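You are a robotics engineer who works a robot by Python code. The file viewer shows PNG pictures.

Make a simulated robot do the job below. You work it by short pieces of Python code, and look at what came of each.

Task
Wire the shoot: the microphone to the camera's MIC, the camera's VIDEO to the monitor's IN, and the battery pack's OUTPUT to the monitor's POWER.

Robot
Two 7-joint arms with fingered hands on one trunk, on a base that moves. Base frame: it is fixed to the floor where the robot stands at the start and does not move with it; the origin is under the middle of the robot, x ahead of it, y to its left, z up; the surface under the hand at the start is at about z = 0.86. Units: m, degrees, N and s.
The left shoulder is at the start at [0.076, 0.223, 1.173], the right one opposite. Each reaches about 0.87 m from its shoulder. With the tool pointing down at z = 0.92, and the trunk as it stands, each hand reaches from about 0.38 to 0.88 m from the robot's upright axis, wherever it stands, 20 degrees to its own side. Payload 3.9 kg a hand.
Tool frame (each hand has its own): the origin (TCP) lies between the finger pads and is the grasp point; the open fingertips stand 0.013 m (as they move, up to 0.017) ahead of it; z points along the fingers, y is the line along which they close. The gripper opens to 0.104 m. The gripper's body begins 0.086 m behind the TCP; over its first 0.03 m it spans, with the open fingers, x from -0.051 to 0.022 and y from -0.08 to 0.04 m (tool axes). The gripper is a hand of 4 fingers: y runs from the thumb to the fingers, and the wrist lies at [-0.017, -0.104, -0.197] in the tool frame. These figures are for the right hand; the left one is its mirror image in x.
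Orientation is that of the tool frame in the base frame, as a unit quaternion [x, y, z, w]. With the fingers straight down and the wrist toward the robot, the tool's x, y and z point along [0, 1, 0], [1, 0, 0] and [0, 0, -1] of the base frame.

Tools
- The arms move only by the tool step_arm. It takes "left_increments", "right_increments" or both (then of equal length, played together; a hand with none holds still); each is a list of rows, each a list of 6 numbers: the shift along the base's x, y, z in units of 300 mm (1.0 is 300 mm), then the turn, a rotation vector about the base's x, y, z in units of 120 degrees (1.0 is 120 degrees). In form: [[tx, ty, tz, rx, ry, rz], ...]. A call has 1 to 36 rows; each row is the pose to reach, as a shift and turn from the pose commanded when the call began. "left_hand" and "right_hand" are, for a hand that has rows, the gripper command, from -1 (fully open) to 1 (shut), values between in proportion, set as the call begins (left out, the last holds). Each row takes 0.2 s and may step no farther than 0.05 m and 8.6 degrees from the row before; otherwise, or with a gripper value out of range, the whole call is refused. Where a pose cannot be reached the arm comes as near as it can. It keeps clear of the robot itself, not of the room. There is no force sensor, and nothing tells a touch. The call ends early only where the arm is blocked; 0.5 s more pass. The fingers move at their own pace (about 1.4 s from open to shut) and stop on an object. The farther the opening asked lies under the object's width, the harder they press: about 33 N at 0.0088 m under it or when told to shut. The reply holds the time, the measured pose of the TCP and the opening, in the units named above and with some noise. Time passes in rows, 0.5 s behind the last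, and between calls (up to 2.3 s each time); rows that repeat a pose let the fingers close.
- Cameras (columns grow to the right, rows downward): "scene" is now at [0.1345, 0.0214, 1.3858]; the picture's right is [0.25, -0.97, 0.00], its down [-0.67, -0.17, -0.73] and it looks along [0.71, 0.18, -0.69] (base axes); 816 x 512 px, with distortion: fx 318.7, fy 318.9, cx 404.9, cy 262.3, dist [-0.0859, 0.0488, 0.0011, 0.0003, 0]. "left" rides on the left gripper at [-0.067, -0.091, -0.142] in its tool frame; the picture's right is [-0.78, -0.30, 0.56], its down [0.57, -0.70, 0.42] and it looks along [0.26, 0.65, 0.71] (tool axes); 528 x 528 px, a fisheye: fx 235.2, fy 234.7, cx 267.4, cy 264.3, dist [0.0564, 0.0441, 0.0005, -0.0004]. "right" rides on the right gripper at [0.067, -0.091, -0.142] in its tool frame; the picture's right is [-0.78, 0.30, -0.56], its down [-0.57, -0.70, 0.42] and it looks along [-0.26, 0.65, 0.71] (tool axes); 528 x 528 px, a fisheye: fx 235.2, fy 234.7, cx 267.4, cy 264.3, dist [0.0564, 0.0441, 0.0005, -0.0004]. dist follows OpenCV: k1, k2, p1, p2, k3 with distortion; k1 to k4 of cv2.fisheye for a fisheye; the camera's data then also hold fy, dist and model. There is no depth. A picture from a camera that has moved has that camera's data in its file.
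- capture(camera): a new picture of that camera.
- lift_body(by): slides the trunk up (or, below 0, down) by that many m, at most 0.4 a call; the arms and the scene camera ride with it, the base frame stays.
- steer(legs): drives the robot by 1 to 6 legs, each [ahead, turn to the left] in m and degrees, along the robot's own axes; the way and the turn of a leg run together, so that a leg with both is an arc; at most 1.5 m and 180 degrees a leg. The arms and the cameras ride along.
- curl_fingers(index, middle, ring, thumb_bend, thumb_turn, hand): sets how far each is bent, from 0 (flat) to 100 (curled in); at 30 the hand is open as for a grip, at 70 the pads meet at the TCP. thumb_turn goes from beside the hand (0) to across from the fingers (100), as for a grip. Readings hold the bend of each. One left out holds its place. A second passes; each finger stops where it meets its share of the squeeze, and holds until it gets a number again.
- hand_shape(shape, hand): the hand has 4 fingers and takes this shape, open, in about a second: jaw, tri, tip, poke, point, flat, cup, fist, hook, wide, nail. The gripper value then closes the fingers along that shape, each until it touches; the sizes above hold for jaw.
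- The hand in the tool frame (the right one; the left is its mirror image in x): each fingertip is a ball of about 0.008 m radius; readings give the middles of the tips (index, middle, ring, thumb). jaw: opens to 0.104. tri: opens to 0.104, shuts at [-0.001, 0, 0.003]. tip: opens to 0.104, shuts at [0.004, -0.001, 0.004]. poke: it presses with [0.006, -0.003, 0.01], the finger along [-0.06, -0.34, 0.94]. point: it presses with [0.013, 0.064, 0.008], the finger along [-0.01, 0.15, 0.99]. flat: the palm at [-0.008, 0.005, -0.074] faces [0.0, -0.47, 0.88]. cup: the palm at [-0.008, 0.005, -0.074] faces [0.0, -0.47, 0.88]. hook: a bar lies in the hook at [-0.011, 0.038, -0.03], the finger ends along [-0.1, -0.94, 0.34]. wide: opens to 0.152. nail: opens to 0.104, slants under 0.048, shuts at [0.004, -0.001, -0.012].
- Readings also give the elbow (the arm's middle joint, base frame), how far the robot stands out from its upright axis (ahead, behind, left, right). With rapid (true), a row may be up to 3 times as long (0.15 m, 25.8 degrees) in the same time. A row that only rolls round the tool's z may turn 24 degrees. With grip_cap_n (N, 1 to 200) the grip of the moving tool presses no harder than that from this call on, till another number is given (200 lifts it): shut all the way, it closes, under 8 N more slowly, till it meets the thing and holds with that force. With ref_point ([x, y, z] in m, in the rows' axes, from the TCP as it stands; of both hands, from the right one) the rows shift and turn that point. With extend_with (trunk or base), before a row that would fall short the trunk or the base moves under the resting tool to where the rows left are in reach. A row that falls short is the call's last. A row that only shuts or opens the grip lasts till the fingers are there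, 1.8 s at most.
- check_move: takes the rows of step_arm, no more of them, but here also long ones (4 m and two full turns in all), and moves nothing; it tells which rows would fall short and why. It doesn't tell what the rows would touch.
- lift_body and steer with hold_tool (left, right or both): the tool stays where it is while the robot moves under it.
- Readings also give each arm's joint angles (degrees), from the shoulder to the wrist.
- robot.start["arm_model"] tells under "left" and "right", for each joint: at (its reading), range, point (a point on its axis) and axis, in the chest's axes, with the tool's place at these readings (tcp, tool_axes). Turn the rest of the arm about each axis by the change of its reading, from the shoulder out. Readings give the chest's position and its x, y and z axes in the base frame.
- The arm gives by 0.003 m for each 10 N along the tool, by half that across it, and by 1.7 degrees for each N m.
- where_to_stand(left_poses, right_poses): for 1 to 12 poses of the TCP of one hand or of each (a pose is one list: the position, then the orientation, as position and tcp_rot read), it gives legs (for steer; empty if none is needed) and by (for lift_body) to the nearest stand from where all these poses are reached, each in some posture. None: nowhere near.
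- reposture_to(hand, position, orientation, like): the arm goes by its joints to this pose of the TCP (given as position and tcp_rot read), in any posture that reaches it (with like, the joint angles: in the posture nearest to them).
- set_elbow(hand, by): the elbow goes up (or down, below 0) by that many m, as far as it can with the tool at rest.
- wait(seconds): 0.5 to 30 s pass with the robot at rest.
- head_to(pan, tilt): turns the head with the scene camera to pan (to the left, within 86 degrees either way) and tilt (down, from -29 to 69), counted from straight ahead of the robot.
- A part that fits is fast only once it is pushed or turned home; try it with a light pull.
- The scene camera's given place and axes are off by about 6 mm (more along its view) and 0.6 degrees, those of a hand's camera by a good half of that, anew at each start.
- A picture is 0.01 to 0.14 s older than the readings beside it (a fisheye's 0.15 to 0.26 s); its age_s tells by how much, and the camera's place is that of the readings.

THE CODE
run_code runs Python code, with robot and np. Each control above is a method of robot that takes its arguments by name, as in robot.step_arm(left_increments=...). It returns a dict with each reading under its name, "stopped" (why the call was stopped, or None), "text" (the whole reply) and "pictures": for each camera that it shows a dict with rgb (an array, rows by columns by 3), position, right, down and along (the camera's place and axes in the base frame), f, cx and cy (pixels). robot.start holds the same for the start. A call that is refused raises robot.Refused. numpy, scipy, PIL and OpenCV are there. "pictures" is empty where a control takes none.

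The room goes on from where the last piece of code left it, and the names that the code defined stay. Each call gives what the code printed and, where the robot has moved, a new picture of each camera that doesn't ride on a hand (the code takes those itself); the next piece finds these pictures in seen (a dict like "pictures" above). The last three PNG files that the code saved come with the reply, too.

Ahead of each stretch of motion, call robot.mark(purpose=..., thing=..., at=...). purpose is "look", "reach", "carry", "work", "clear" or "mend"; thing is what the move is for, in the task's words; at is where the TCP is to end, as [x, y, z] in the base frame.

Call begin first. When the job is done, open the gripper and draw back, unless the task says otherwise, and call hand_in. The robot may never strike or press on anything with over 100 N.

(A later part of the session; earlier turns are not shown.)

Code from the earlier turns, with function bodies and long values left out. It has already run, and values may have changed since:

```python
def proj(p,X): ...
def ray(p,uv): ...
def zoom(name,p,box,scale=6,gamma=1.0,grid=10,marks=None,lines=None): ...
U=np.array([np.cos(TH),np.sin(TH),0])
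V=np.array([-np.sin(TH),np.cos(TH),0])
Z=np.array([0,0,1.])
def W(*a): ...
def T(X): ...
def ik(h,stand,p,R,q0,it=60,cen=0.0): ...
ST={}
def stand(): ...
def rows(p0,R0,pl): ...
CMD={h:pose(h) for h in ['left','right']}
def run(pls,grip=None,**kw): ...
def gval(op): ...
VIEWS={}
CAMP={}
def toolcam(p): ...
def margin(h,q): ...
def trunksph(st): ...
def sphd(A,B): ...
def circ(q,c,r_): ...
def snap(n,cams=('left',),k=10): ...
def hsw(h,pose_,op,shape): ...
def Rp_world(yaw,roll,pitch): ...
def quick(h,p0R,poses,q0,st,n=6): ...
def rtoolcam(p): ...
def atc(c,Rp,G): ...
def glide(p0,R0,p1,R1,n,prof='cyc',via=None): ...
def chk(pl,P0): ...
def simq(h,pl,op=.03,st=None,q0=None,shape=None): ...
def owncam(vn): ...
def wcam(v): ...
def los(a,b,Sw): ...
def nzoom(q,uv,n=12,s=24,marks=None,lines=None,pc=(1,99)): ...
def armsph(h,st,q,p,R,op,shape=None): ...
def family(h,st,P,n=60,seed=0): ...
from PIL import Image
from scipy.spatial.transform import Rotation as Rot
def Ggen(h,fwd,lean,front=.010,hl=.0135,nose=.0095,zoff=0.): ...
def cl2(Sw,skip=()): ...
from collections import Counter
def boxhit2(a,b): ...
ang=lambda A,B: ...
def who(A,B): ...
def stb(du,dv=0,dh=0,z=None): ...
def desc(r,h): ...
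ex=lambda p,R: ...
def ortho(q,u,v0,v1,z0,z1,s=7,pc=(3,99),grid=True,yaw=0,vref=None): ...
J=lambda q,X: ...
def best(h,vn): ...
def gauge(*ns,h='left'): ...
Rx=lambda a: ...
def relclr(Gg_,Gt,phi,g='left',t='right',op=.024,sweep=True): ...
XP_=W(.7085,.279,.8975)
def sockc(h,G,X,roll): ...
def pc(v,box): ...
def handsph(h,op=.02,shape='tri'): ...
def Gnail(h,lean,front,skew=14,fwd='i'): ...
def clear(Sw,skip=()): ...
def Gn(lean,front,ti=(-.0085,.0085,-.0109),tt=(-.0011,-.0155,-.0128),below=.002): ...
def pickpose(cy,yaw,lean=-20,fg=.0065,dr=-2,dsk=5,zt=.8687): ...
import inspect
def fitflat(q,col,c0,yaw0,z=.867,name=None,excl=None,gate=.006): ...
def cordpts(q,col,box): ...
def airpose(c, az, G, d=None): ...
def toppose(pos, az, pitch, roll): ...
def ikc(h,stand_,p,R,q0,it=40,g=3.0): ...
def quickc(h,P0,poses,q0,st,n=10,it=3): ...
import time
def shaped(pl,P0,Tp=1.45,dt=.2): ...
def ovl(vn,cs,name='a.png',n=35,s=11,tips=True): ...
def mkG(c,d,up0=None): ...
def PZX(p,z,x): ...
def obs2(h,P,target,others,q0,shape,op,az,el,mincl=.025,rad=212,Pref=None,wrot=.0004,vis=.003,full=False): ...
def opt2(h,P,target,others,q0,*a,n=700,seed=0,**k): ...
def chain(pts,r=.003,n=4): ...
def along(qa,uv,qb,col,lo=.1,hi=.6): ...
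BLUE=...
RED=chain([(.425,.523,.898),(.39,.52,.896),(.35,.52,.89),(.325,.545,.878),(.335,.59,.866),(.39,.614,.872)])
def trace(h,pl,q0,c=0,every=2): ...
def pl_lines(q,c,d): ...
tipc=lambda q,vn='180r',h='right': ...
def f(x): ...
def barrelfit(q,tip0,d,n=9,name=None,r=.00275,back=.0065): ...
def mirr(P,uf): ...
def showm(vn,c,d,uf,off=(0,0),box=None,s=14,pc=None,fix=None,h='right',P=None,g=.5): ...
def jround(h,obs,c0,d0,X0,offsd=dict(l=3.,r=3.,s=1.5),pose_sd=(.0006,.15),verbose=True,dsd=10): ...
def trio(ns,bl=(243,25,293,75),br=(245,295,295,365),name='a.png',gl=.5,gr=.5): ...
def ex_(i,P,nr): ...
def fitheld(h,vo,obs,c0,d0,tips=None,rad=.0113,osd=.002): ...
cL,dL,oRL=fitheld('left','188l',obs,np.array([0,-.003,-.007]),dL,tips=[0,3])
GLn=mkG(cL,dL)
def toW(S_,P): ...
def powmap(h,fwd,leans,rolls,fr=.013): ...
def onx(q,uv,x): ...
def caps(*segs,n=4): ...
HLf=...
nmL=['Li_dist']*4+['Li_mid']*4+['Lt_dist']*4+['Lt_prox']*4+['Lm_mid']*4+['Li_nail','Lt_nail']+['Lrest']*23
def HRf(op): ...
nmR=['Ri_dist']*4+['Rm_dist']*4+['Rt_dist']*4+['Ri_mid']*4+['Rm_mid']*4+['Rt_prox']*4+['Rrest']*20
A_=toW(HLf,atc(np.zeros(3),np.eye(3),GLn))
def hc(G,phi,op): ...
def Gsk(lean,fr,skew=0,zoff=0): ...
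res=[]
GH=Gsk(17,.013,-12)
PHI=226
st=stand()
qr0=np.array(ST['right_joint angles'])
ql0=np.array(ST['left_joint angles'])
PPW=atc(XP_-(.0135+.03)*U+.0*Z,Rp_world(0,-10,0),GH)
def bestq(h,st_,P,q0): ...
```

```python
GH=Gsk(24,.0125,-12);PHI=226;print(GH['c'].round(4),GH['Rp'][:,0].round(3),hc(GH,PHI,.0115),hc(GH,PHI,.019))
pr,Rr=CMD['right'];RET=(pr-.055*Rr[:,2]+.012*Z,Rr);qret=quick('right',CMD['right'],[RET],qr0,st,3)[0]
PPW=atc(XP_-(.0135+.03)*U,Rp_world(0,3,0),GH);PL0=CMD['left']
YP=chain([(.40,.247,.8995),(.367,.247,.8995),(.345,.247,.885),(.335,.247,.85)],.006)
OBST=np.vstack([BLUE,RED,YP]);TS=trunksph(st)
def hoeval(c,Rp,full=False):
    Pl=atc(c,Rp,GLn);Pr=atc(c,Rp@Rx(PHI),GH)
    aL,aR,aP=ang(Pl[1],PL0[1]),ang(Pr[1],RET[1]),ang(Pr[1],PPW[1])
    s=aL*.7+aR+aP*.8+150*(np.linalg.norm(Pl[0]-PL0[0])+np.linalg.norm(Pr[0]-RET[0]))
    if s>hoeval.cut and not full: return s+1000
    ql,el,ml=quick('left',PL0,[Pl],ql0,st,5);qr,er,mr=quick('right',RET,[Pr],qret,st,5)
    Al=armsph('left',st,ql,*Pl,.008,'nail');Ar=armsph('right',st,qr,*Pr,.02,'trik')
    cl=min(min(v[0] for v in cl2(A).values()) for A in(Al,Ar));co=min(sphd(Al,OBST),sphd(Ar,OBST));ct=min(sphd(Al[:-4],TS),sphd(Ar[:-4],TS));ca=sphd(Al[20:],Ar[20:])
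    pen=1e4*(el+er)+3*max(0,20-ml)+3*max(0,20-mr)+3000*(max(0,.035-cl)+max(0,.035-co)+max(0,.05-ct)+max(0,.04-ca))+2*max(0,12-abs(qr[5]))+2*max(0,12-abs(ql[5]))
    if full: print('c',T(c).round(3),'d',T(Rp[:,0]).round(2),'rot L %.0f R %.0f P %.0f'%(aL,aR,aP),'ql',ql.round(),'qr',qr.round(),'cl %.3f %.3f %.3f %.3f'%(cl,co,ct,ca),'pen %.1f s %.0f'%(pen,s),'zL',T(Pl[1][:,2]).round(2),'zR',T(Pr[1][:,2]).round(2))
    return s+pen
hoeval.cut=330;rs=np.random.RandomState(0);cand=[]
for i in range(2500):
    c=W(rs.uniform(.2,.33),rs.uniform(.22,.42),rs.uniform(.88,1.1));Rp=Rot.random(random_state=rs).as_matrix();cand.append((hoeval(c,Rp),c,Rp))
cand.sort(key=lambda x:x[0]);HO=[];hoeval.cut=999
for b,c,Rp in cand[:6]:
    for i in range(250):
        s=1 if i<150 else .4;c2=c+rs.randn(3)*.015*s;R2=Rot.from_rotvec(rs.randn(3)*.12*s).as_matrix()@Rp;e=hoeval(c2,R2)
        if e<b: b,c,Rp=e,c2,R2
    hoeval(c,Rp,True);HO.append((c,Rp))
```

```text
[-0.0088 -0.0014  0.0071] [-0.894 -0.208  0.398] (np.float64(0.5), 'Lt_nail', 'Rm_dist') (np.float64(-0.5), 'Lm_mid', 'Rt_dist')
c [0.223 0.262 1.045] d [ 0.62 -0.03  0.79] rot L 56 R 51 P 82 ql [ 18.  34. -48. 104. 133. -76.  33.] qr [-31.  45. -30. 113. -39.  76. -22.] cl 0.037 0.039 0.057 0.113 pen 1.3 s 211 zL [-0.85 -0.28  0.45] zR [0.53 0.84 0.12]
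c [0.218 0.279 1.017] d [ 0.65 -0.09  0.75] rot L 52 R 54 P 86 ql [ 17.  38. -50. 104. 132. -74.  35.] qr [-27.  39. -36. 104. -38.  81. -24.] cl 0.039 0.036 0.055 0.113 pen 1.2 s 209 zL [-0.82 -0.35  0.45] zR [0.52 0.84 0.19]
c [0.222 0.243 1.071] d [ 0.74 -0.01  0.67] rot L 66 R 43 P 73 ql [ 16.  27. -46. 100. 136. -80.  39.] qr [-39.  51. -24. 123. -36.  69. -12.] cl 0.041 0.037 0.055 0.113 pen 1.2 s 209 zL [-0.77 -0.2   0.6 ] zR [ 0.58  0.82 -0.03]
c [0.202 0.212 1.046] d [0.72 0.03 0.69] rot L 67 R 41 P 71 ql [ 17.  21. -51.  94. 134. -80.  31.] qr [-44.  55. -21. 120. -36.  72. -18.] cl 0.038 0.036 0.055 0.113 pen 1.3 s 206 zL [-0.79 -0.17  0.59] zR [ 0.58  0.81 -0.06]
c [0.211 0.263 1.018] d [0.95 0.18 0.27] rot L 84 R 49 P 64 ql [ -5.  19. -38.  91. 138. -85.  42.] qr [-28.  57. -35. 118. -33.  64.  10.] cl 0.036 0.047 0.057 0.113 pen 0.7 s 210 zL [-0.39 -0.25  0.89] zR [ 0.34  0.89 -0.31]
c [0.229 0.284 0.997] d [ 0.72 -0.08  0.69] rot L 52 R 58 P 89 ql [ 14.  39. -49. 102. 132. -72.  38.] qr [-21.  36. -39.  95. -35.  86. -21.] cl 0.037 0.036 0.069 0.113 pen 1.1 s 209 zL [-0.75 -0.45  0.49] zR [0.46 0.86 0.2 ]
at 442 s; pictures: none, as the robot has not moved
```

```python
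st0=stand();hdg=np.radians(st0[2]);st1=(st0[0]+.07*np.cos(hdg),st0[1]+.07*np.sin(hdg),st0[2],st0[3])
PP1=atc(XP_-(.0135+.0115)*U,Rp_world(0,3,0),GH)
for q0 in([62,14,-45,40,90,-60,-95],[62,14,-45,40,-90,60,85]):
    q,e=bestq('right',st1,PP1,q0);As=armsph('right',st1,q,*PP1,.008,'trik');print(q.round(),e,{k:(round(v[0],3),v[1]) for k,v in cl2(As).items() if v[0]<.04})
qP=bestq('right',st1,PP1,[62,14,-45,40,90,-60,-95])[0];qP2=bestq('right',st1,PP1,[62,14,-45,40,-90,60,85])[0]
BLUE2=np.vstack([BLUE,chain([(.71,.405,.897),(.675,.405,.897)],.012)])
othP=np.vstack([armsph('right',st1,qP,*PP1,.008,'trik'),armsph('right',st1,qP2,*PP1,.008,'trik')[-13:],BLUE2])
print('LOS map');Hs=hsw('right',PP1,.008,'trik')
for el in(5,15,25,35,45,55,65):
    row=[]
    for az in(10,20,30,40,50,60,70):
        a_,e_=np.radians([az,el]);C=XP_+.18*W(-np.cos(a_)*np.cos(e_),np.sin(a_)*np.cos(e_),np.sin(e_));row.append((round(los(C,XP_-.002*U,Hs)*1e3),'B' if boxhit2(C,XP_-.003*U) else ''))
    print(el,' '.join('%3d%s'%r for r in row))
```

```text
[ 46.  33. -54.  79.  78. -51. -73.] 5.104316899217642e-05 {'bat': (np.float64(0.025), 27), 'mon': (np.float64(0.019), 15), 'table': (np.float64(0.025), 0)}
[ 46.  30. -51.  56. -87.  52.  80.] 8.155520103359971e-05 {'bat': (np.float64(0.025), 27), 'mon': (np.float64(0.019), 15), 'table': (np.float64(0.025), 0)}
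LOS map
5  -1  -4  -7B  -2B   3   7  11
15   0  -6  -3  -1   4   8  11
25   3  -5  -7  -5   2   9  12
35  -5  -4  -5  -8   1   8  11
45   0  -7  -7  -1  -4  -2   4
55   2  -2  -3  -6  -9  -5   1
65 -11  -5  -5  -4   2   3   5
at 442 s; pictures: none, as the robot has not moved
```

```python
def sampleobs(h,st_,target,others,n,az,el,dist,shape='nail',op=.03,mincl=.02,rad=210,seed=0,q0s=None):
    rs=np.random.RandomState(seed);out=[];own=handsph(h,op,shape)[:-2];own=own[own[:,2]>-.16];cnt=Counter();tc=(toolcam if h=='left' else rtoolcam)(VIEWS['29'+h[0]])
    for i in range(n):
        a,e,D=np.radians(rs.uniform(*az)),np.radians(rs.uniform(*el)),rs.uniform(*dist)
        dv=W(-np.cos(a)*np.cos(e),np.sin(a)*np.cos(e),np.sin(e));C=target+D*dv
        if los(C,target-.002*U,others)<.002 or boxhit2(C,target-.003*U): cnt['los']+=1;continue
        for j in range(14):
            r_,ph=rad*np.sqrt(rs.rand()),rs.uniform(0,2*np.pi);uv=np.array([267+r_*np.cos(ph),264+r_*np.sin(ph)]);d=ray(tc,uv).reshape(3);d/=np.linalg.norm(d)
            if los(tc['position']+.03*d,tc['position']+D*d,own)<.012: continue
            ax=np.cross(d,-dv);R=Rot.from_rotvec(dv*rs.uniform(-np.pi,np.pi)).as_matrix()@Rot.from_rotvec(ax/np.linalg.norm(ax)*np.arccos(np.clip(-d@dv,-1,1))).as_matrix();p=C-R@CAMP[h]
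            Hs=hsw(h,(p,R),op,shape);c=cl2(Hs);k=min(c,key=lambda k:c[k][0])
            if c[k][0]<mincl: cnt[k]+=1;continue
            if sphd(Hs,others)<mincl: cnt['others']+=1;continue
            for q0 in q0s:
                q,e_,pts=ik(h,st_,p,R,q0,80)
                if e_>1e-3: cnt['ik']+=1;continue
                q=ikc(h,st_,p,R,q,10)[0]
                if margin(h,q)<8: cnt['lim']+=1;continue
                As=armsph(h,st_,q,p,R,op,shape)
                if min(v[0] for v in cl2(As).values())<mincl or sphd(As,others)<mincl: cnt['arm']+=1;continue
                out.append((D,p,R,q,np.degrees(a),np.degrees(e),uv))
    out.sort(key=lambda o:o[0]);print(len(out),dict(cnt))
    for o in out[:25]: print('tcp',T(o[1]).round(3),'z',T(o[2][:,2]).round(2),'x',T(o[2][:,0]).round(2),'q',o[3].round(),'D %.3f az %.0f el %.0f'%(o[0],o[4],o[5]),o[6].round())
    return out
t0=time.time();outP=sampleobs('left',st1,XP_,othP,1500,(50,68),(8,42),(.12,.30),mincl=.015,q0s=[[50,50,-60,70,100,-50,-60],[50,50,-60,70,100,-50,90],[50,50,-60,70,-60,50,0]]);print(time.time()-t0)
```

```text
456 {'others': 430, 'cambody': 2886, 'mon': 2450, 'screen': 1118, 'cam': 2652, 'bat': 226, 'lens': 647, 'table': 1540, 'ik': 168, 'camhandle': 257, 'mic': 55, 'arm': 173, 'mictop': 48, 'lim': 10, 'los': 125}
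tcp [0.736 0.292 1.005] z [ 0.55 -0.76 -0.35] x [0.76 0.27 0.59] q [  46.   11.   -7.   39.  120.  -70. -137.] D 0.179 az 66 el 17 [421. 325.]
tcp [0.722 0.294 1.032] z [ 0.56 -0.79 -0.25] x [0.68 0.26 0.68] q [  43.   12.   -7.   47.  122.  -73. -141.] D 0.185 az 67 el 20 [457. 332.]
tcp [0.756 0.306 1.034] z [ 0.74 -0.56 -0.38] x [0.63 0.39 0.67] q [  35.   18.  -17.   69.  118.  -44. -128.] D 0.189 az 62 el 27 [470. 282.]
tcp [0.755 0.305 1.029] z [ 0.74 -0.52 -0.43] x [0.65 0.37 0.66] q [  35.   21.  -22.   72.  116.  -39. -122.] D 0.192 az 60 el 29 [459. 282.]
tcp [0.72  0.286 0.995] z [ 0.27 -0.81 -0.52] x [0.96 0.23 0.14] q [  49.   12.  -13.   36.  122.  -69. -109.] D 0.200 az 59 el 25 [364. 390.]
tcp [0.735 0.299 1.011] z [ 0.55 -0.63 -0.55] x [0.83 0.42 0.36] q [  35.   22.  -23.   69.  119.  -41. -106.] D 0.204 az 53 el 29 [412. 354.]
tcp [0.748 0.314 1.001] z [ 0.69 -0.41 -0.6 ] x [0.73 0.4  0.56] q [ 37.  30. -37.  79. 108. -23. -98.] D 0.204 az 53 el 29 [413. 290.]
tcp [0.739 0.283 1.001] z [ 0.41 -0.64 -0.65] x [0.89 0.1  0.46] q [  51.   19.  -28.   48.  119.  -59. -113.] D 0.204 az 67 el 33 [402. 331.]
tcp [0.739 0.283 1.001] z [ 0.41 -0.64 -0.65] x [0.89 0.1  0.46] q [  50.   17.  -23.   49.  113.  -61. -112.] D 0.204 az 67 el 33 [402. 331.]
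tcp [0.741 0.295 1.013] z [ 0.46 -0.65 -0.61] x [0.85 0.14 0.5 ] q [  48.   21.  -26.   54.  120.  -57. -115.] D 0.212 az 68 el 32 [415. 323.]
tcp [0.732 0.306 1.03 ] z [ 0.79 -0.41 -0.45] x [0.56 0.21 0.8 ] q [  36.   33.  -38.   87.  106.  -24. -112.] D 0.213 az 55 el 30 [430. 266.]
tcp [0.733 0.323 1.029] z [ 0.78 -0.48 -0.4 ] x [0.57 0.31 0.76] q [  30.   26.  -24.   82.  114.  -35. -124.] D 0.215 az 58 el 25 [435. 268.]
tcp [0.744 0.34  1.002] z [ 0.79 -0.36 -0.49] x [0.6  0.32 0.73] q [  32.   31.  -33.   83.  107.  -24. -112.] D 0.218 az 58 el 22 [401. 242.]
tcp [0.691 0.321 1.05 ] z [ 0.72 -0.69 -0.08] x [0.31 0.21 0.93] q [  26.   13.   -5.   76.  112.  -67. -152.] D 0.218 az 66 el 18 [462. 265.]
tcp [0.732 0.354 1.059] z [ 0.88 -0.47 -0.07] x [0.27 0.36 0.89] q [  22.   12.   -3.   81.  110.  -52. -151.] D 0.220 az 66 el 19 [462. 195.]
tcp [0.747 0.349 1.028] z [ 0.7  -0.63 -0.33] x [0.67 0.42 0.62] q [  33.   18.   -9.   63.  122.  -56. -132.] D 0.220 az 66 el 19 [452. 275.]
tcp [0.722 0.295 1.001] z [ 0.3  -0.69 -0.66] x [0.95 0.21 0.22] q [ 45.  21. -26.  55. 122. -56. -99.] D 0.221 az 60 el 32 [374. 368.]
tcp [0.722 0.295 1.001] z [ 0.3  -0.69 -0.66] x [0.95 0.21 0.22] q [ 44.  19. -21.  56. 115. -59. -98.] D 0.221 az 60 el 32 [374. 368.]
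tcp [0.715 0.299 1.053] z [ 0.62 -0.67 -0.4 ] x [0.67 0.19 0.71] q [  36.   24.  -22.   74.  120.  -53. -125.] D 0.222 az 62 el 31 [462. 323.]
tcp [0.748 0.301 1.059] z [ 0.75 -0.43 -0.5 ] x [0.63 0.27 0.72] q [  41.   34.  -39.   85.  107.  -24. -102.] D 0.222 az 56 el 39 [475. 279.]
tcp [0.743 0.306 1.007] z [ 0.59 -0.44 -0.67] x [0.79 0.15 0.59] q [ 45.  32. -40.  74. 109. -36. -99.] D 0.222 az 61 el 35 [402. 288.]
tcp [0.717 0.268 1.038] z [ 0.25 -0.73 -0.63] x [0.94 0.03 0.34] q [  53.   19.  -26.   48.  122.  -67. -106.] D 0.222 az 65 el 41 [416. 400.]
tcp [0.717 0.268 1.038] z [ 0.25 -0.73 -0.63] x [0.94 0.03 0.34] q [  51.   16.  -20.   48.  115.  -69. -105.] D 0.222 az 65 el 41 [416. 400.]
tcp [0.745 0.329 0.966] z [ 0.57 -0.36 -0.74] x [0.82 0.12 0.57] q [ 46.  32. -45.  70. 108. -36. -97.] D 0.223 az 63 el 28 [351. 259.]
tcp [0.745 0.329 0.966] z [ 0.57 -0.36 -0.74] x [0.82 0.12 0.57] q [ 46.  32. -45.  70. 108. -36. -97.] D 0.223 az 63 el 28 [351. 259.]
31.307387113571167
at 442 s; pictures: none, as the robot has not moved
```

```python
POP=PZX((.745,.32,.99),(.65,-.42,-.62),(.76,.3,.55))
def ho2(c,Rp,full=False):
    Pl=atc(c,Rp,GLn);a_=ang(Pl[1],POP[1]);s=hoeval(c,Rp,full)
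    if full: print('   to observer %.0f'%a_)
    return s+.5*a_
HO2=[]
for c,Rp in [HO[1],HO[3],HO[4]]:
    b=ho2(c,Rp)
    for i in range(300):
        s=1 if i<180 else .4;c2=c+rs.randn(3)*.015*s;R2=Rot.from_rotvec(rs.randn(3)*.12*s).as_matrix()@Rp;e=ho2(c2,R2)
        if e<b: b,c,Rp=e,c2,R2
    ho2(c,Rp,True);HO2.append((c,Rp))
# approach directions
for ax in(0,.4,.8,1.5):
    v_=np.array([-ax,0,1.]);v_/=np.linalg.norm(v_);row=[]
    for s in(0,.003,.006,.01,.015,.02,.03):
        P=atc(Rx(PHI)@v_*s,Rx(PHI),GH);d,i,j=who(A_,toW(HRf(.02),P));row.append((float(d),nmL[i][:5],nmR[j][:2]))
    print(ax,row)
```

```text
c [0.231 0.236 0.998] d [ 0.37 -0.17  0.91] rot L 41 R 64 P 99 ql [ 27.  35. -57. 104. 121. -67.  32.] qr [-22.  37. -32.  92. -39.  94. -43.] cl 0.037 0.055 0.081 0.113 pen 0.6 s 215 zL [-0.94 -0.32  0.14] zR [0.46 0.79 0.39]
   to observer 147
c [0.19  0.205 1.026] d [0.62 0.05 0.79] rot L 64 R 44 P 75 ql [ 19.  21. -54.  93. 131. -79.  24.] qr [-44.  54. -21. 117. -38.  76. -28.] cl 0.035 0.038 0.051 0.113 pen 1.3 s 207 zL [-0.87 -0.15  0.48] zR [ 0.59  0.81 -0.  ]
   to observer 163
c [0.206 0.266 1.02 ] d [0.98 0.15 0.15] rot L 91 R 48 P 60 ql [ -8.  17. -37.  90. 140. -88.  47.] qr [-31.  60. -35. 123. -33.  58.  16.] cl 0.035 0.049 0.053 0.113 pen 0.8 s 213 zL [-0.28 -0.2   0.94] zR [ 0.33  0.86 -0.39]
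   to observer 155
0 [(-0.9, 'Lm_mi', 'Rt'), (-1.4, 'Li_mi', 'Rt'), (-1.7, 'Li_mi', 'Rt'), (-2.1, 'Li_mi', 'Rt'), (-1.9, 'Li_mi', 'Rt'), (-0.2, 'Li_mi', 'Rt'), (6.3, 'Li_mi', 'Rt')]
0.4 [(-0.9, 'Lm_mi', 'Rt'), (-0.3, 'Li_mi', 'Rt'), (0.5, 'Li_mi', 'Rt'), (1.4, 'Li_mi', 'Rt'), (3.0, 'Li_mi', 'Rt'), (5.7, 'Li_mi', 'Rt'), (12.8, 'Li_mi', 'Rt')]
0.8 [(-0.9, 'Lm_mi', 'Rt'), (0.6, 'Li_mi', 'Rt'), (1.8, 'Lm_mi', 'Rt'), (3.6, 'Lm_mi', 'Rt'), (6.6, 'Lm_mi', 'Rt'), (9.8, 'Li_mi', 'Rt'), (17.6, 'Li_mi', 'Rt')]
1.5 [(-0.9, 'Lm_mi', 'Rt'), (0.1, 'Lm_mi', 'Rt'), (1.3, 'Lm_mi', 'Rt'), (2.8, 'Lm_mi', 'Rt'), (5.5, 'Lm_mi', 'Rt'), (8.9, 'Lm_mi', 'Rt'), (16.9, 'Lm_mi', 'Rt')]
at 442 s; pictures: none, as the robot has not moved
```

```python
cH,RpH=HO[1];hoeval(cH,RpH,True)
PLh=atc(cH,RpH,GLn);PRh=atc(cH,RpH@Rx(PHI),GH);apv=(RpH@Rx(PHI))@(np.array([-.8,0,1.])/np.hypot(.8,1));PRpre=(PRh[0]+.032*apv,PRh[1])
pr,Rr=CMD['right'];pr0=pr+.002*U
plr=[(pr0,Rr)]*3+glide(pr0,Rr,RET[0],Rr,4,'trap')
plL=glide(*CMD['left'],*PLh,13,'trap');plR=glide(*RET,*PRpre,13,'trap',via=-.02*V)
print(chk(plL,CMD['left']),chk(plR,RET));SL,_=simq('left',plL,op=.008,shape='nail');SR,_=simq('right',plr+plR,op=.024,shape='trik')
print([round(float(sphd(a,b)),3) for a,b in zip(SL,SR[7:])],min(sphd(s,OBST) for s in SL),min(sphd(s,OBST) for s in SR[6:]))
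r=robot.check_move(left_increments=rows(*CMD['left'],[CMD['left']]*7+plL+[PLh]*2),right_increments=rows(*CMD['right'],plr+plR+[(PRh[0]+.015*apv,PRh[1]),PRh]));print(r['text'])
```

```text
c [0.218 0.279 1.017] d [ 0.65 -0.09  0.75] rot L 52 R 54 P 86 ql [ 17.  38. -50. 104. 132. -74.  35.] qr [-27.  39. -36. 104. -38.  81. -24.] cl 0.039 0.036 0.055 0.113 pen 1.2 s 209 zL [-0.82 -0.35  0.45] zR [0.52 0.84 0.19]
(np.float64(0.017), np.float64(4.9)) (np.float64(0.017), np.float64(5.1))
left 13 rows err 0.0001 margin 27 q [ 16.  37. -49. 104. 131. -75.  36.] elbow [0.14 0.69 1.08] {}
right 20 rows err 0.0000 margin 27 q [-31.  41. -34. 103. -38.  85. -27.] elbow [-0.09 -0.07  1.11] {'bat': (0.008, 2, 5), 'table': (0.02, 0, 5)}
[0.075, 0.073, 0.069, 0.06, 0.051, 0.04, 0.029, 0.021, 0.017, 0.012, 0.011, 0.015, 0.014] 0.035616854775336555 0.03283593799209457
every row is in reach
left fingertips at the last pose, as now bent (base frame): [[0.286, 0.204, 1.017], [0.319, 0.228, 0.987], [0.316, 0.239, 0.97], [0.286, 0.226, 1.021]]
right fingertips at the last pose, as now bent (base frame): [[0.268, 0.225, 1.006], [0.27, 0.219, 1.023], [0.236, 0.157, 1.021], [0.28, 0.212, 1.005]]
at 442 s; pictures: scene
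```

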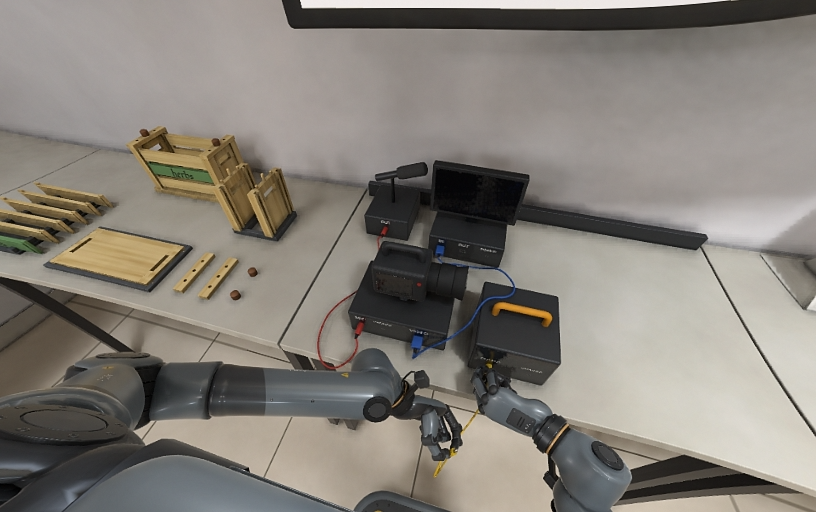

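```python
robot.mark(purpose='clear',thing="the lead at the battery pack's OUTPUT",at=RET[0].round(4).tolist())
run({'right':plr},{'right':gval(.03)})
snap('189',('scene','left','right'),10)
a_=zoom(None,VIEWS['189l'],(235,15,335,125),8,.6,grid=10);b_=zoom(None,VIEWS['189r'],(220,270,320,380),8,.6,grid=10)
Image.fromarray(np.hstack([a_,b_])).save('a.png')
```

```text
right t 444.1 uvz [0.3345 0.2313 0.9329] err mm [-0.1  0.4 -0.8] rot err [-0.12 -0.26 -0.23] open 0.0302 q [-32.6, 41.1, -30.5, 116.7, -47.6, 23.6, -3.5] elbow [-0.1  -0.07  1.12] chest z 1.3122
["right joints allow a turn about the tool's z of: [90.0, -30.0]"]
at 444 s; pictures: scene, a.png
```

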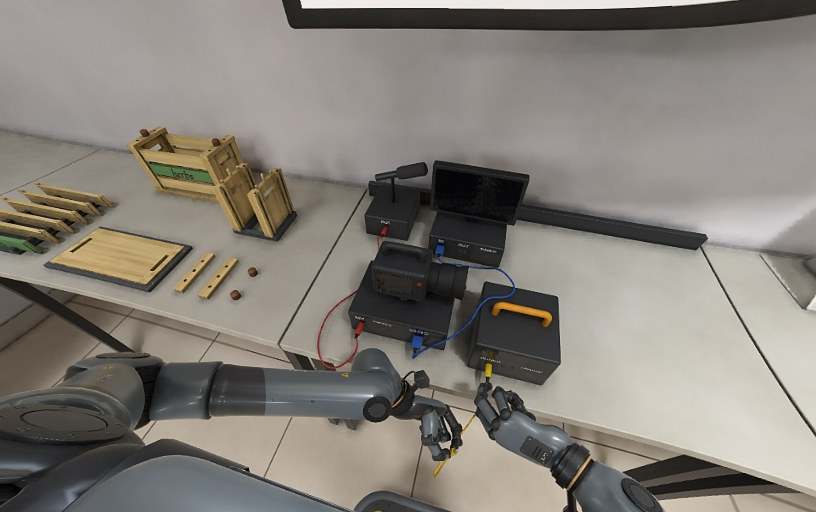

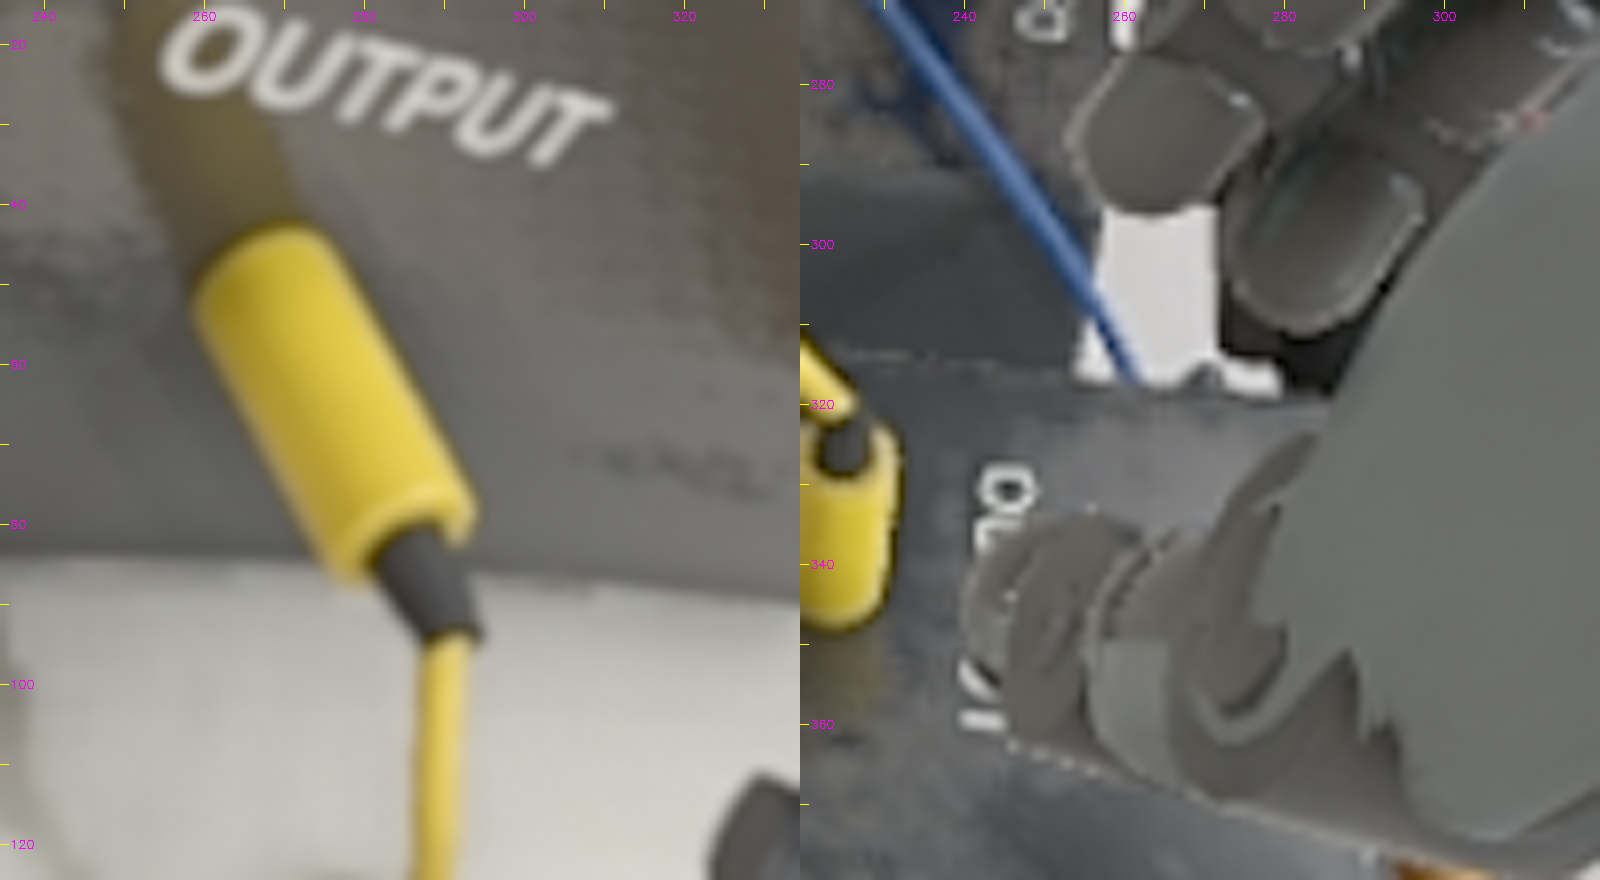

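```python
plL=glide(*CMD['left'],*PLh,12,'trap');plL+=[PLh];plR=glide(*CMD['right'],*PRpre,13,'trap',via=-.04*V-.005*Z)
print(chk(plL,CMD['left']),chk(plR,CMD['right']));SL,_=simq('left',plL,op=.008,shape='nail');SR,_=simq('right',plR,op=.024,shape='trik')
dd_=[round(float(sphd(a,b)),3) for a,b in zip(SL,SR)];print(dd_)
assert min(dd_)>.012
robot.mark(purpose='reach',thing="the power lead's second plug",at=PRh[0].round(4).tolist())
run({'left':plL,'right':plR},{'right':gval(.022)})
```

```text
(np.float64(0.018), np.float64(5.5)) (np.float64(0.021), np.float64(5.1))
left 13 rows err 0.0001 margin 27 q [ 16.  37. -49. 104. 131. -75.  36.] elbow [0.14 0.69 1.08] {}
right 13 rows err 0.0000 margin 28 q [-31.  40. -34. 103. -38.  85. -27.] elbow [-0.09 -0.07  1.11] {}
[0.075, 0.075, 0.07, 0.063, 0.053, 0.043, 0.033, 0.025, 0.022, 0.022, 0.016, 0.014, 0.014]
left t 447.3 uvz [0.2117 0.2723 1.0196] err mm [-2.4 -0.8  0.2] rot err [-0.01 -0.05 -0.04] open 0.0039 q [18.1, 38.4, -51.8, 103.8, 133.1, -73.2, 34.1] elbow [0.15 0.69 1.09] chest z 1.3127
right t 447.3 uvz [0.187  0.2555 0.9986] err mm [-2.2 -0.2  0.7] rot err [0.08 0.01 0.15] open 0.0224 q [-31.4, 40.1, -33.1, 102.5, -38.4, 85.7, -26.6] elbow [-0.1  -0.06  1.11] chest z 1.3127
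["left joints allow a turn about the tool's z of: [100.0, -120.0]", "right joints allow a turn about the tool's z of: [200.0, -120.0]"]
at 447 s; pictures: scene
```

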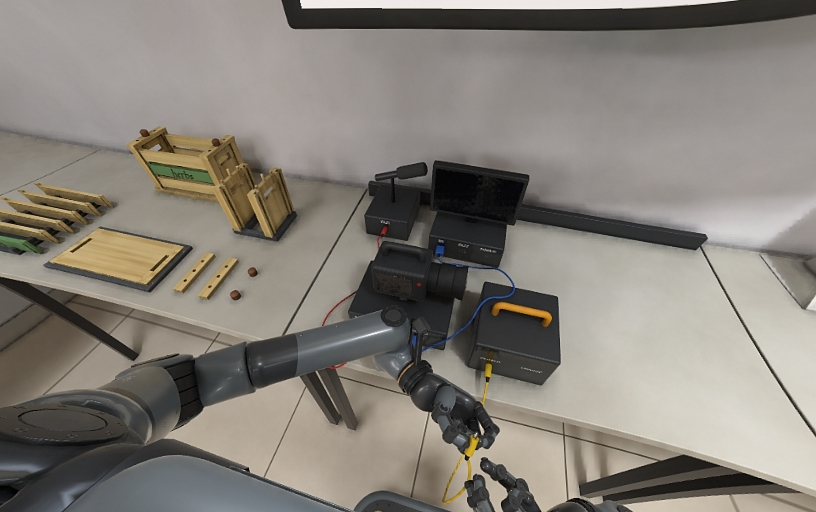

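```python
snap('190',('scene','left','right'),12);print(ST['left_fingertips'],ST['right_fingertips'])
def hoview(n,cL,dL,off=np.zeros(3),bl=(215,260,325,370),br=(185,240,315,370),bs=None,lines=True):
    tl,Rl=best('left',n+'l');tr,Rr_=best('right',n+'r');tr=tr+off
    cw,dw=tl+Rl@cL,Rl@dL;tipsL=[tl+Rl@np.array(f) for k,f in enumerate(VIEWS[n+'l']['ST']['left_fingertips']) if k in(0,3)];tipsR=[tr+Rr_@np.array(f) for k,f in enumerate(VIEWS[n+'r']['ST']['right_fingertips']) if k!=2]
    def wq(vn,t,R):
        qo=owncam(vn);q=dict(qo);q['position']=t+R@qo['position']
        for k in('right','down','along'): q[k]=R@qo[k]
        return q
    ims=[]
    for q,bx in[(wq(n+'l',tl,Rl),bl),(wq(n+'r',tr,Rr_),br),(wcam(n+'s'),bs)]:
        if bx is None: u,v=proj(q,cw)[0].astype(int);bx=(u-30,v-30,u+30,v+30)
        s=780//(bx[3]-bx[1]);L=pl_lines(q,cw,dw)+[circ(q,x,.0072) for x in tipsL+tipsR]
        ims.append(np.hstack([zoom(None,q,bx,s,.6,grid=10),zoom(None,q,bx,s,.6,lines=L)]))
    for nm,im in zip('abc',ims): Image.fromarray(im).save(nm+'.png')
    print('plug in right tool',(Rr_.T@(cw-tr)).round(4),(Rr_.T@dw).round(3))
hoview('190',cL,dL)
```

```text
[[-0.0083, 0.0071, -0.011], [0.0108, -0.0036, -0.0563], [0.0296, -0.0034, -0.0646], [-0.0002, -0.0141, -0.0132]] [[0.0074, 0.0192, 0.0039], [-0.0116, 0.0189, 0.0034], [-0.0301, -0.0073, -0.0537], [0.0, -0.0191, 0.0026]]
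plug in right tool [-0.0167 -0.0061  0.0372] [-0.894 -0.207  0.397]
at 447 s; pictures: a.png, b.png, c.png
```

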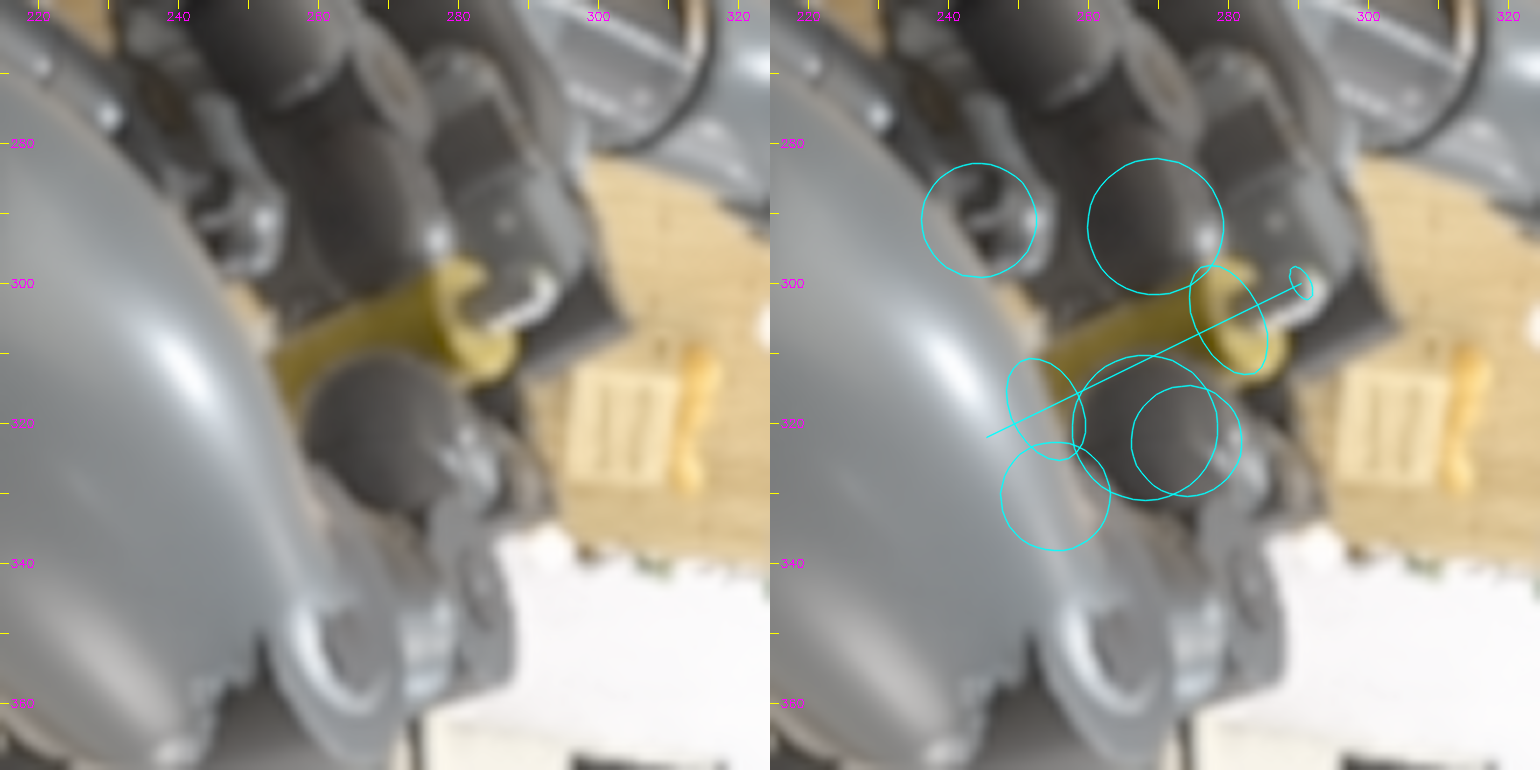

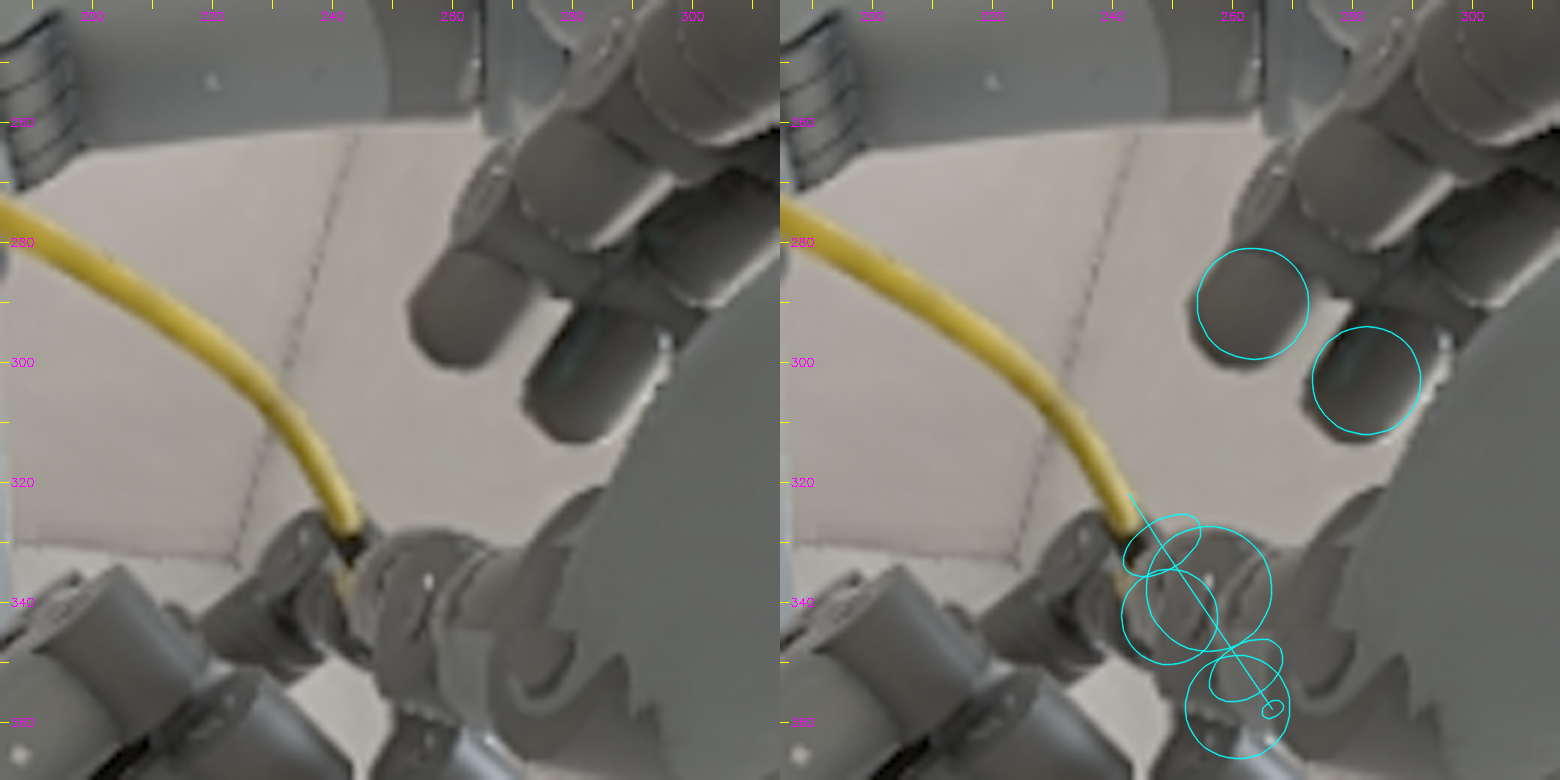

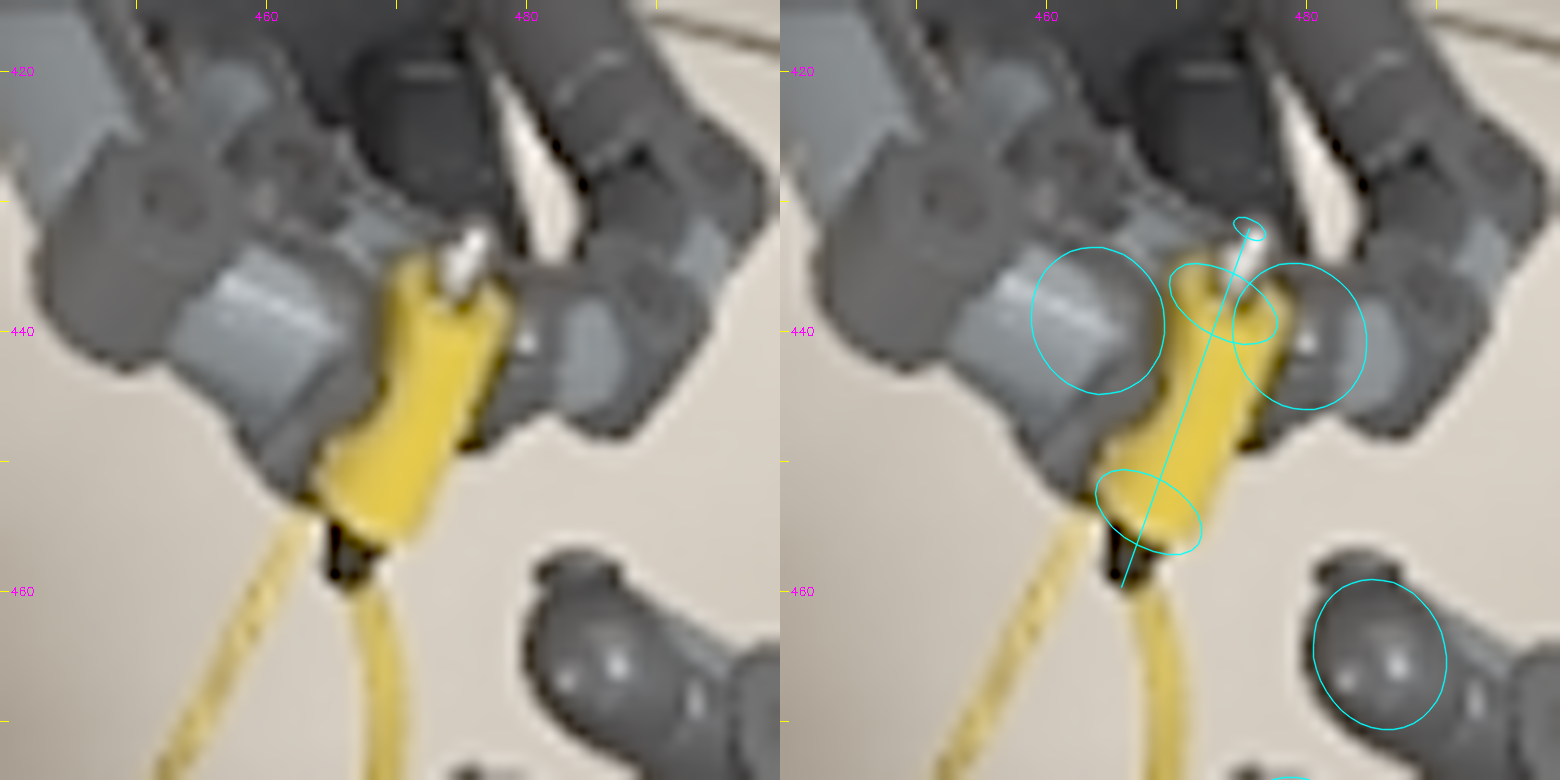

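```python
src=inspect.getsource(fitheld).replace("osd=.002):","osd=.002,vsd=.8):").replace("x[8:]/.8]","x[8:]/vsd]").replace("return c,d,s.x[5:8]*1e-3","print({v:(s.x[5:8]+s.x[8+3*i:11+3*i]).round(1) for i,v in enumerate(oth)});return c,d,{v:(s.x[5:8]+s.x[8+3*i:11+3*i])*1e-3 for i,v in enumerate(oth)}")
exec(src.replace('def fitheld','def fitheld2'))
a_=nzoom(VIEWS['190l'],(275,306),n=24,s=16);b_=nzoom(VIEWS['190s'],(471,446),n=16,s=24);Image.fromarray(np.hstack([a_,b_])).save('b.png')
obs={'190l':{.0135:(281.5,304.6,.5),.0212:(289.6,301.2,.6)},'190s':{.0135:(474.2,437.8,.4),.0212:(475.5,434.2,.5),-.0135:(467.9,453,.4),-.0235:(466.3,458.8,.7)},'190r':{-.0235:(242.8,327.3,.7)}}
cL2,dL2,offs=fitheld2('left','190l',obs,cL,dL,tips=[0,3],rad=.012,osd=.0003,vsd=1.3)
```

```text
[('190l', 0.0135, [-0.3, -0.0]), ('190l', 0.0212, [0.5, -0.2]), ('190s', 0.0135, [-0.3, 0.3]), ('190s', 0.0212, [0.1, -0.4]), ('190s', -0.0135, [0.3, 0.0]), ('190s', -0.0235, [-0.1, -0.4]), ('190r', -0.0235, [-0.3, -0.4])]
c [ 0.001  -0.0026 -0.0073] d [-0.961 -0.26  -0.09 ] offset(tool mm) [-0.1  0.   0. ] world [ 0.  -0.1  0. ] chi2 7.3
0 [-6.8 11.8  3.2]
1 [-18.2  -3.5  49.7]
3 [ -8.8 -10.7   5.5]
{'190s': array([ 0.4, -0.2,  0.3]), '190r': array([-2. ,  0.7, -0.1])}
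at 447 s; pictures: b.png
```

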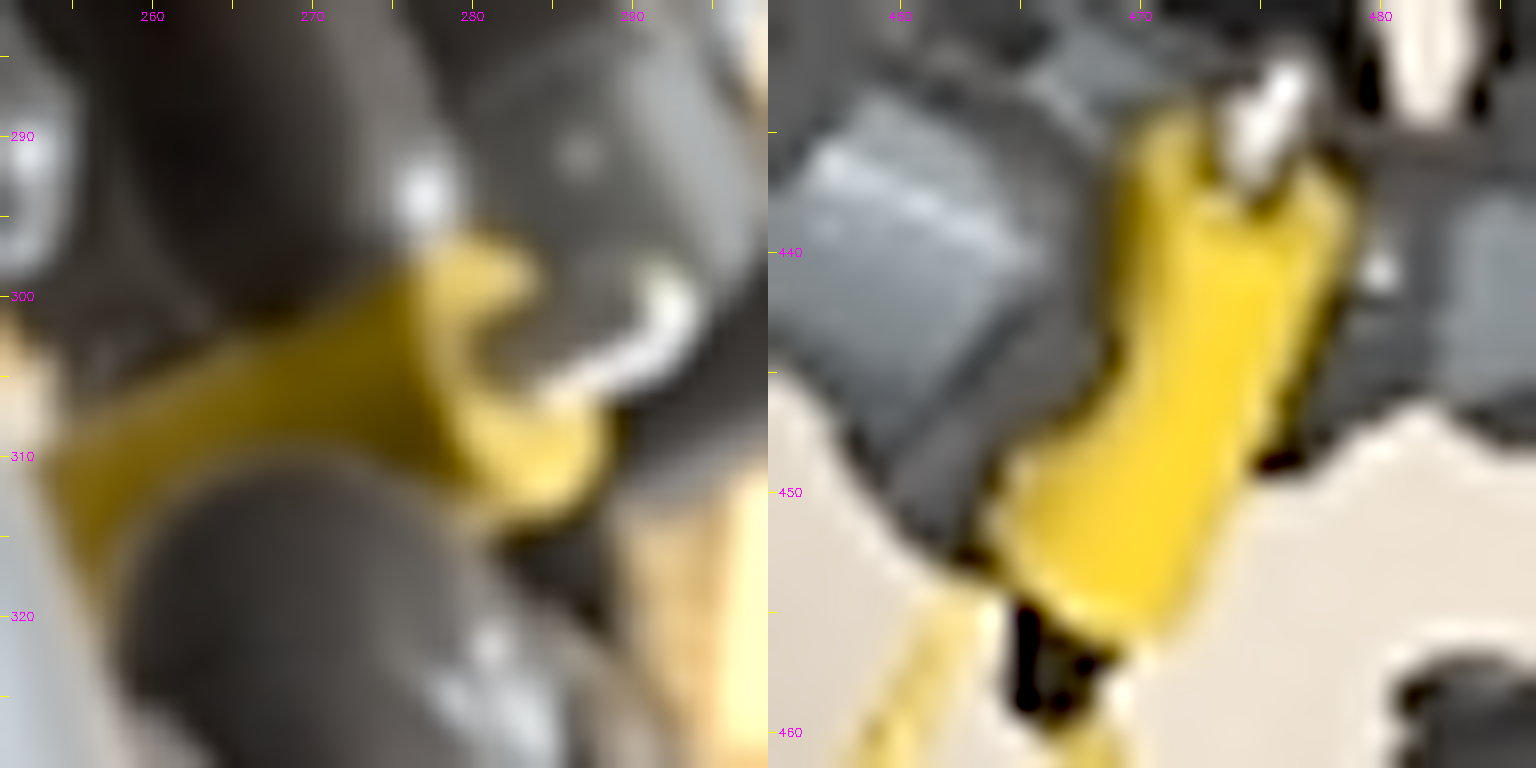

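```python
cL,dL=cL2,dL2;GLn=mkG(cL,dL);A_=toW(HLf,atc(np.zeros(3),np.eye(3),GLn))
for ln,fr in[(24,.0125),(24,.0135),(28,.0135)]:
    G=Gsk(ln,fr,-12);print(ln,fr,[(phi,float(hc(G,phi,.0115)[0]),float(hc(G,phi,.018)[0])) for phi in(216,220,224,228,232)],hc(G,224,.0115),hc(G,224,.018))
```

```text
24 0.0125 [(216, -1.2, -2.9), (220, -1.2, -2.9), (224, -1.3, -2.6), (228, -1.5, -2.2), (232, -1.5, -2.7)] (np.float64(-1.3), 'Li_mid', 'Rt_dist') (np.float64(-2.6), 'Li_mid', 'Rt_dist')
24 0.0135 [(216, -0.5, -2.0), (220, -0.3, -2.0), (224, -0.4, -1.7), (228, -0.5, -1.9), (232, -1.0, -3.0)] (np.float64(-0.4), 'Li_mid', 'Rt_dist') (np.float64(-1.7), 'Li_mid', 'Rt_dist')
28 0.0135 [(216, -0.2, -1.9), (220, -0.2, -1.8), (224, -0.1, -1.5), (228, -0.0, -2.2), (232, -1.5, -3.2)] (np.float64(-0.1), 'Li_mid', 'Rt_dist') (np.float64(-1.5), 'Li_mid', 'Rt_dist')
at 447 s; pictures: none, as the robot has not moved
```

```python
GH=Gsk(25,.0133,-12);PHI=224
tl,Rl=best('left','190l');offL=np.array([-.001,.0004,0])
RpH=Rl@GLn['Rp'];cH=tl+Rl@(cL+offL);PRh=atc(cH,RpH@Rx(PHI),GH);offR=CMD['right'][0]-best('right','190r')[0];print(T(offR))
PRh=(PRh[0]+offR,PRh[1]);apv=(RpH@Rx(PHI))@(np.array([-.8,0,1.])/np.hypot(.8,1))
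run({'right':glide(*CMD['right'],PRh[0]+.009*apv,PRh[1],4,'trap')},{'right':gval(.018)})
snap('191',('scene','left','right'),12);print(ST['left_fingertips'],ST['right_fingertips']);hoview('191',cL,dL,br=(210,265,310,365))
```

```text
[ 1.41370595e-03 -2.09750153e-05 -7.75498577e-05]
right t 448.5 uvz [0.2064 0.2685 1.0047] err mm [-0.3 -0.6  0.4] rot err [-0.12 -0.17 -0.07] open 0.0164 q [-29.9, 38.0, -32.7, 103.5, -40.5, 82.5, -29.1] elbow [-0.09 -0.06  1.1 ] chest z 1.3126
["right joints allow a turn about the tool's z of: [200.0, -120.0]"]
[[-0.0083, 0.0071, -0.011], [0.0108, -0.0036, -0.0563], [0.0296, -0.0034, -0.0646], [-0.0002, -0.0141, -0.0132]] [[0.0073, 0.0167, 0.0041], [-0.0113, 0.0169, 0.0039], [-0.0301, -0.0073, -0.0537], [-0.0004, -0.0162, 0.003]]
plug in right tool [-0.0099 -0.0017  0.0157] [-0.886 -0.21   0.413]
at 448 s; pictures: scene, a.png, b.png, c.png
```

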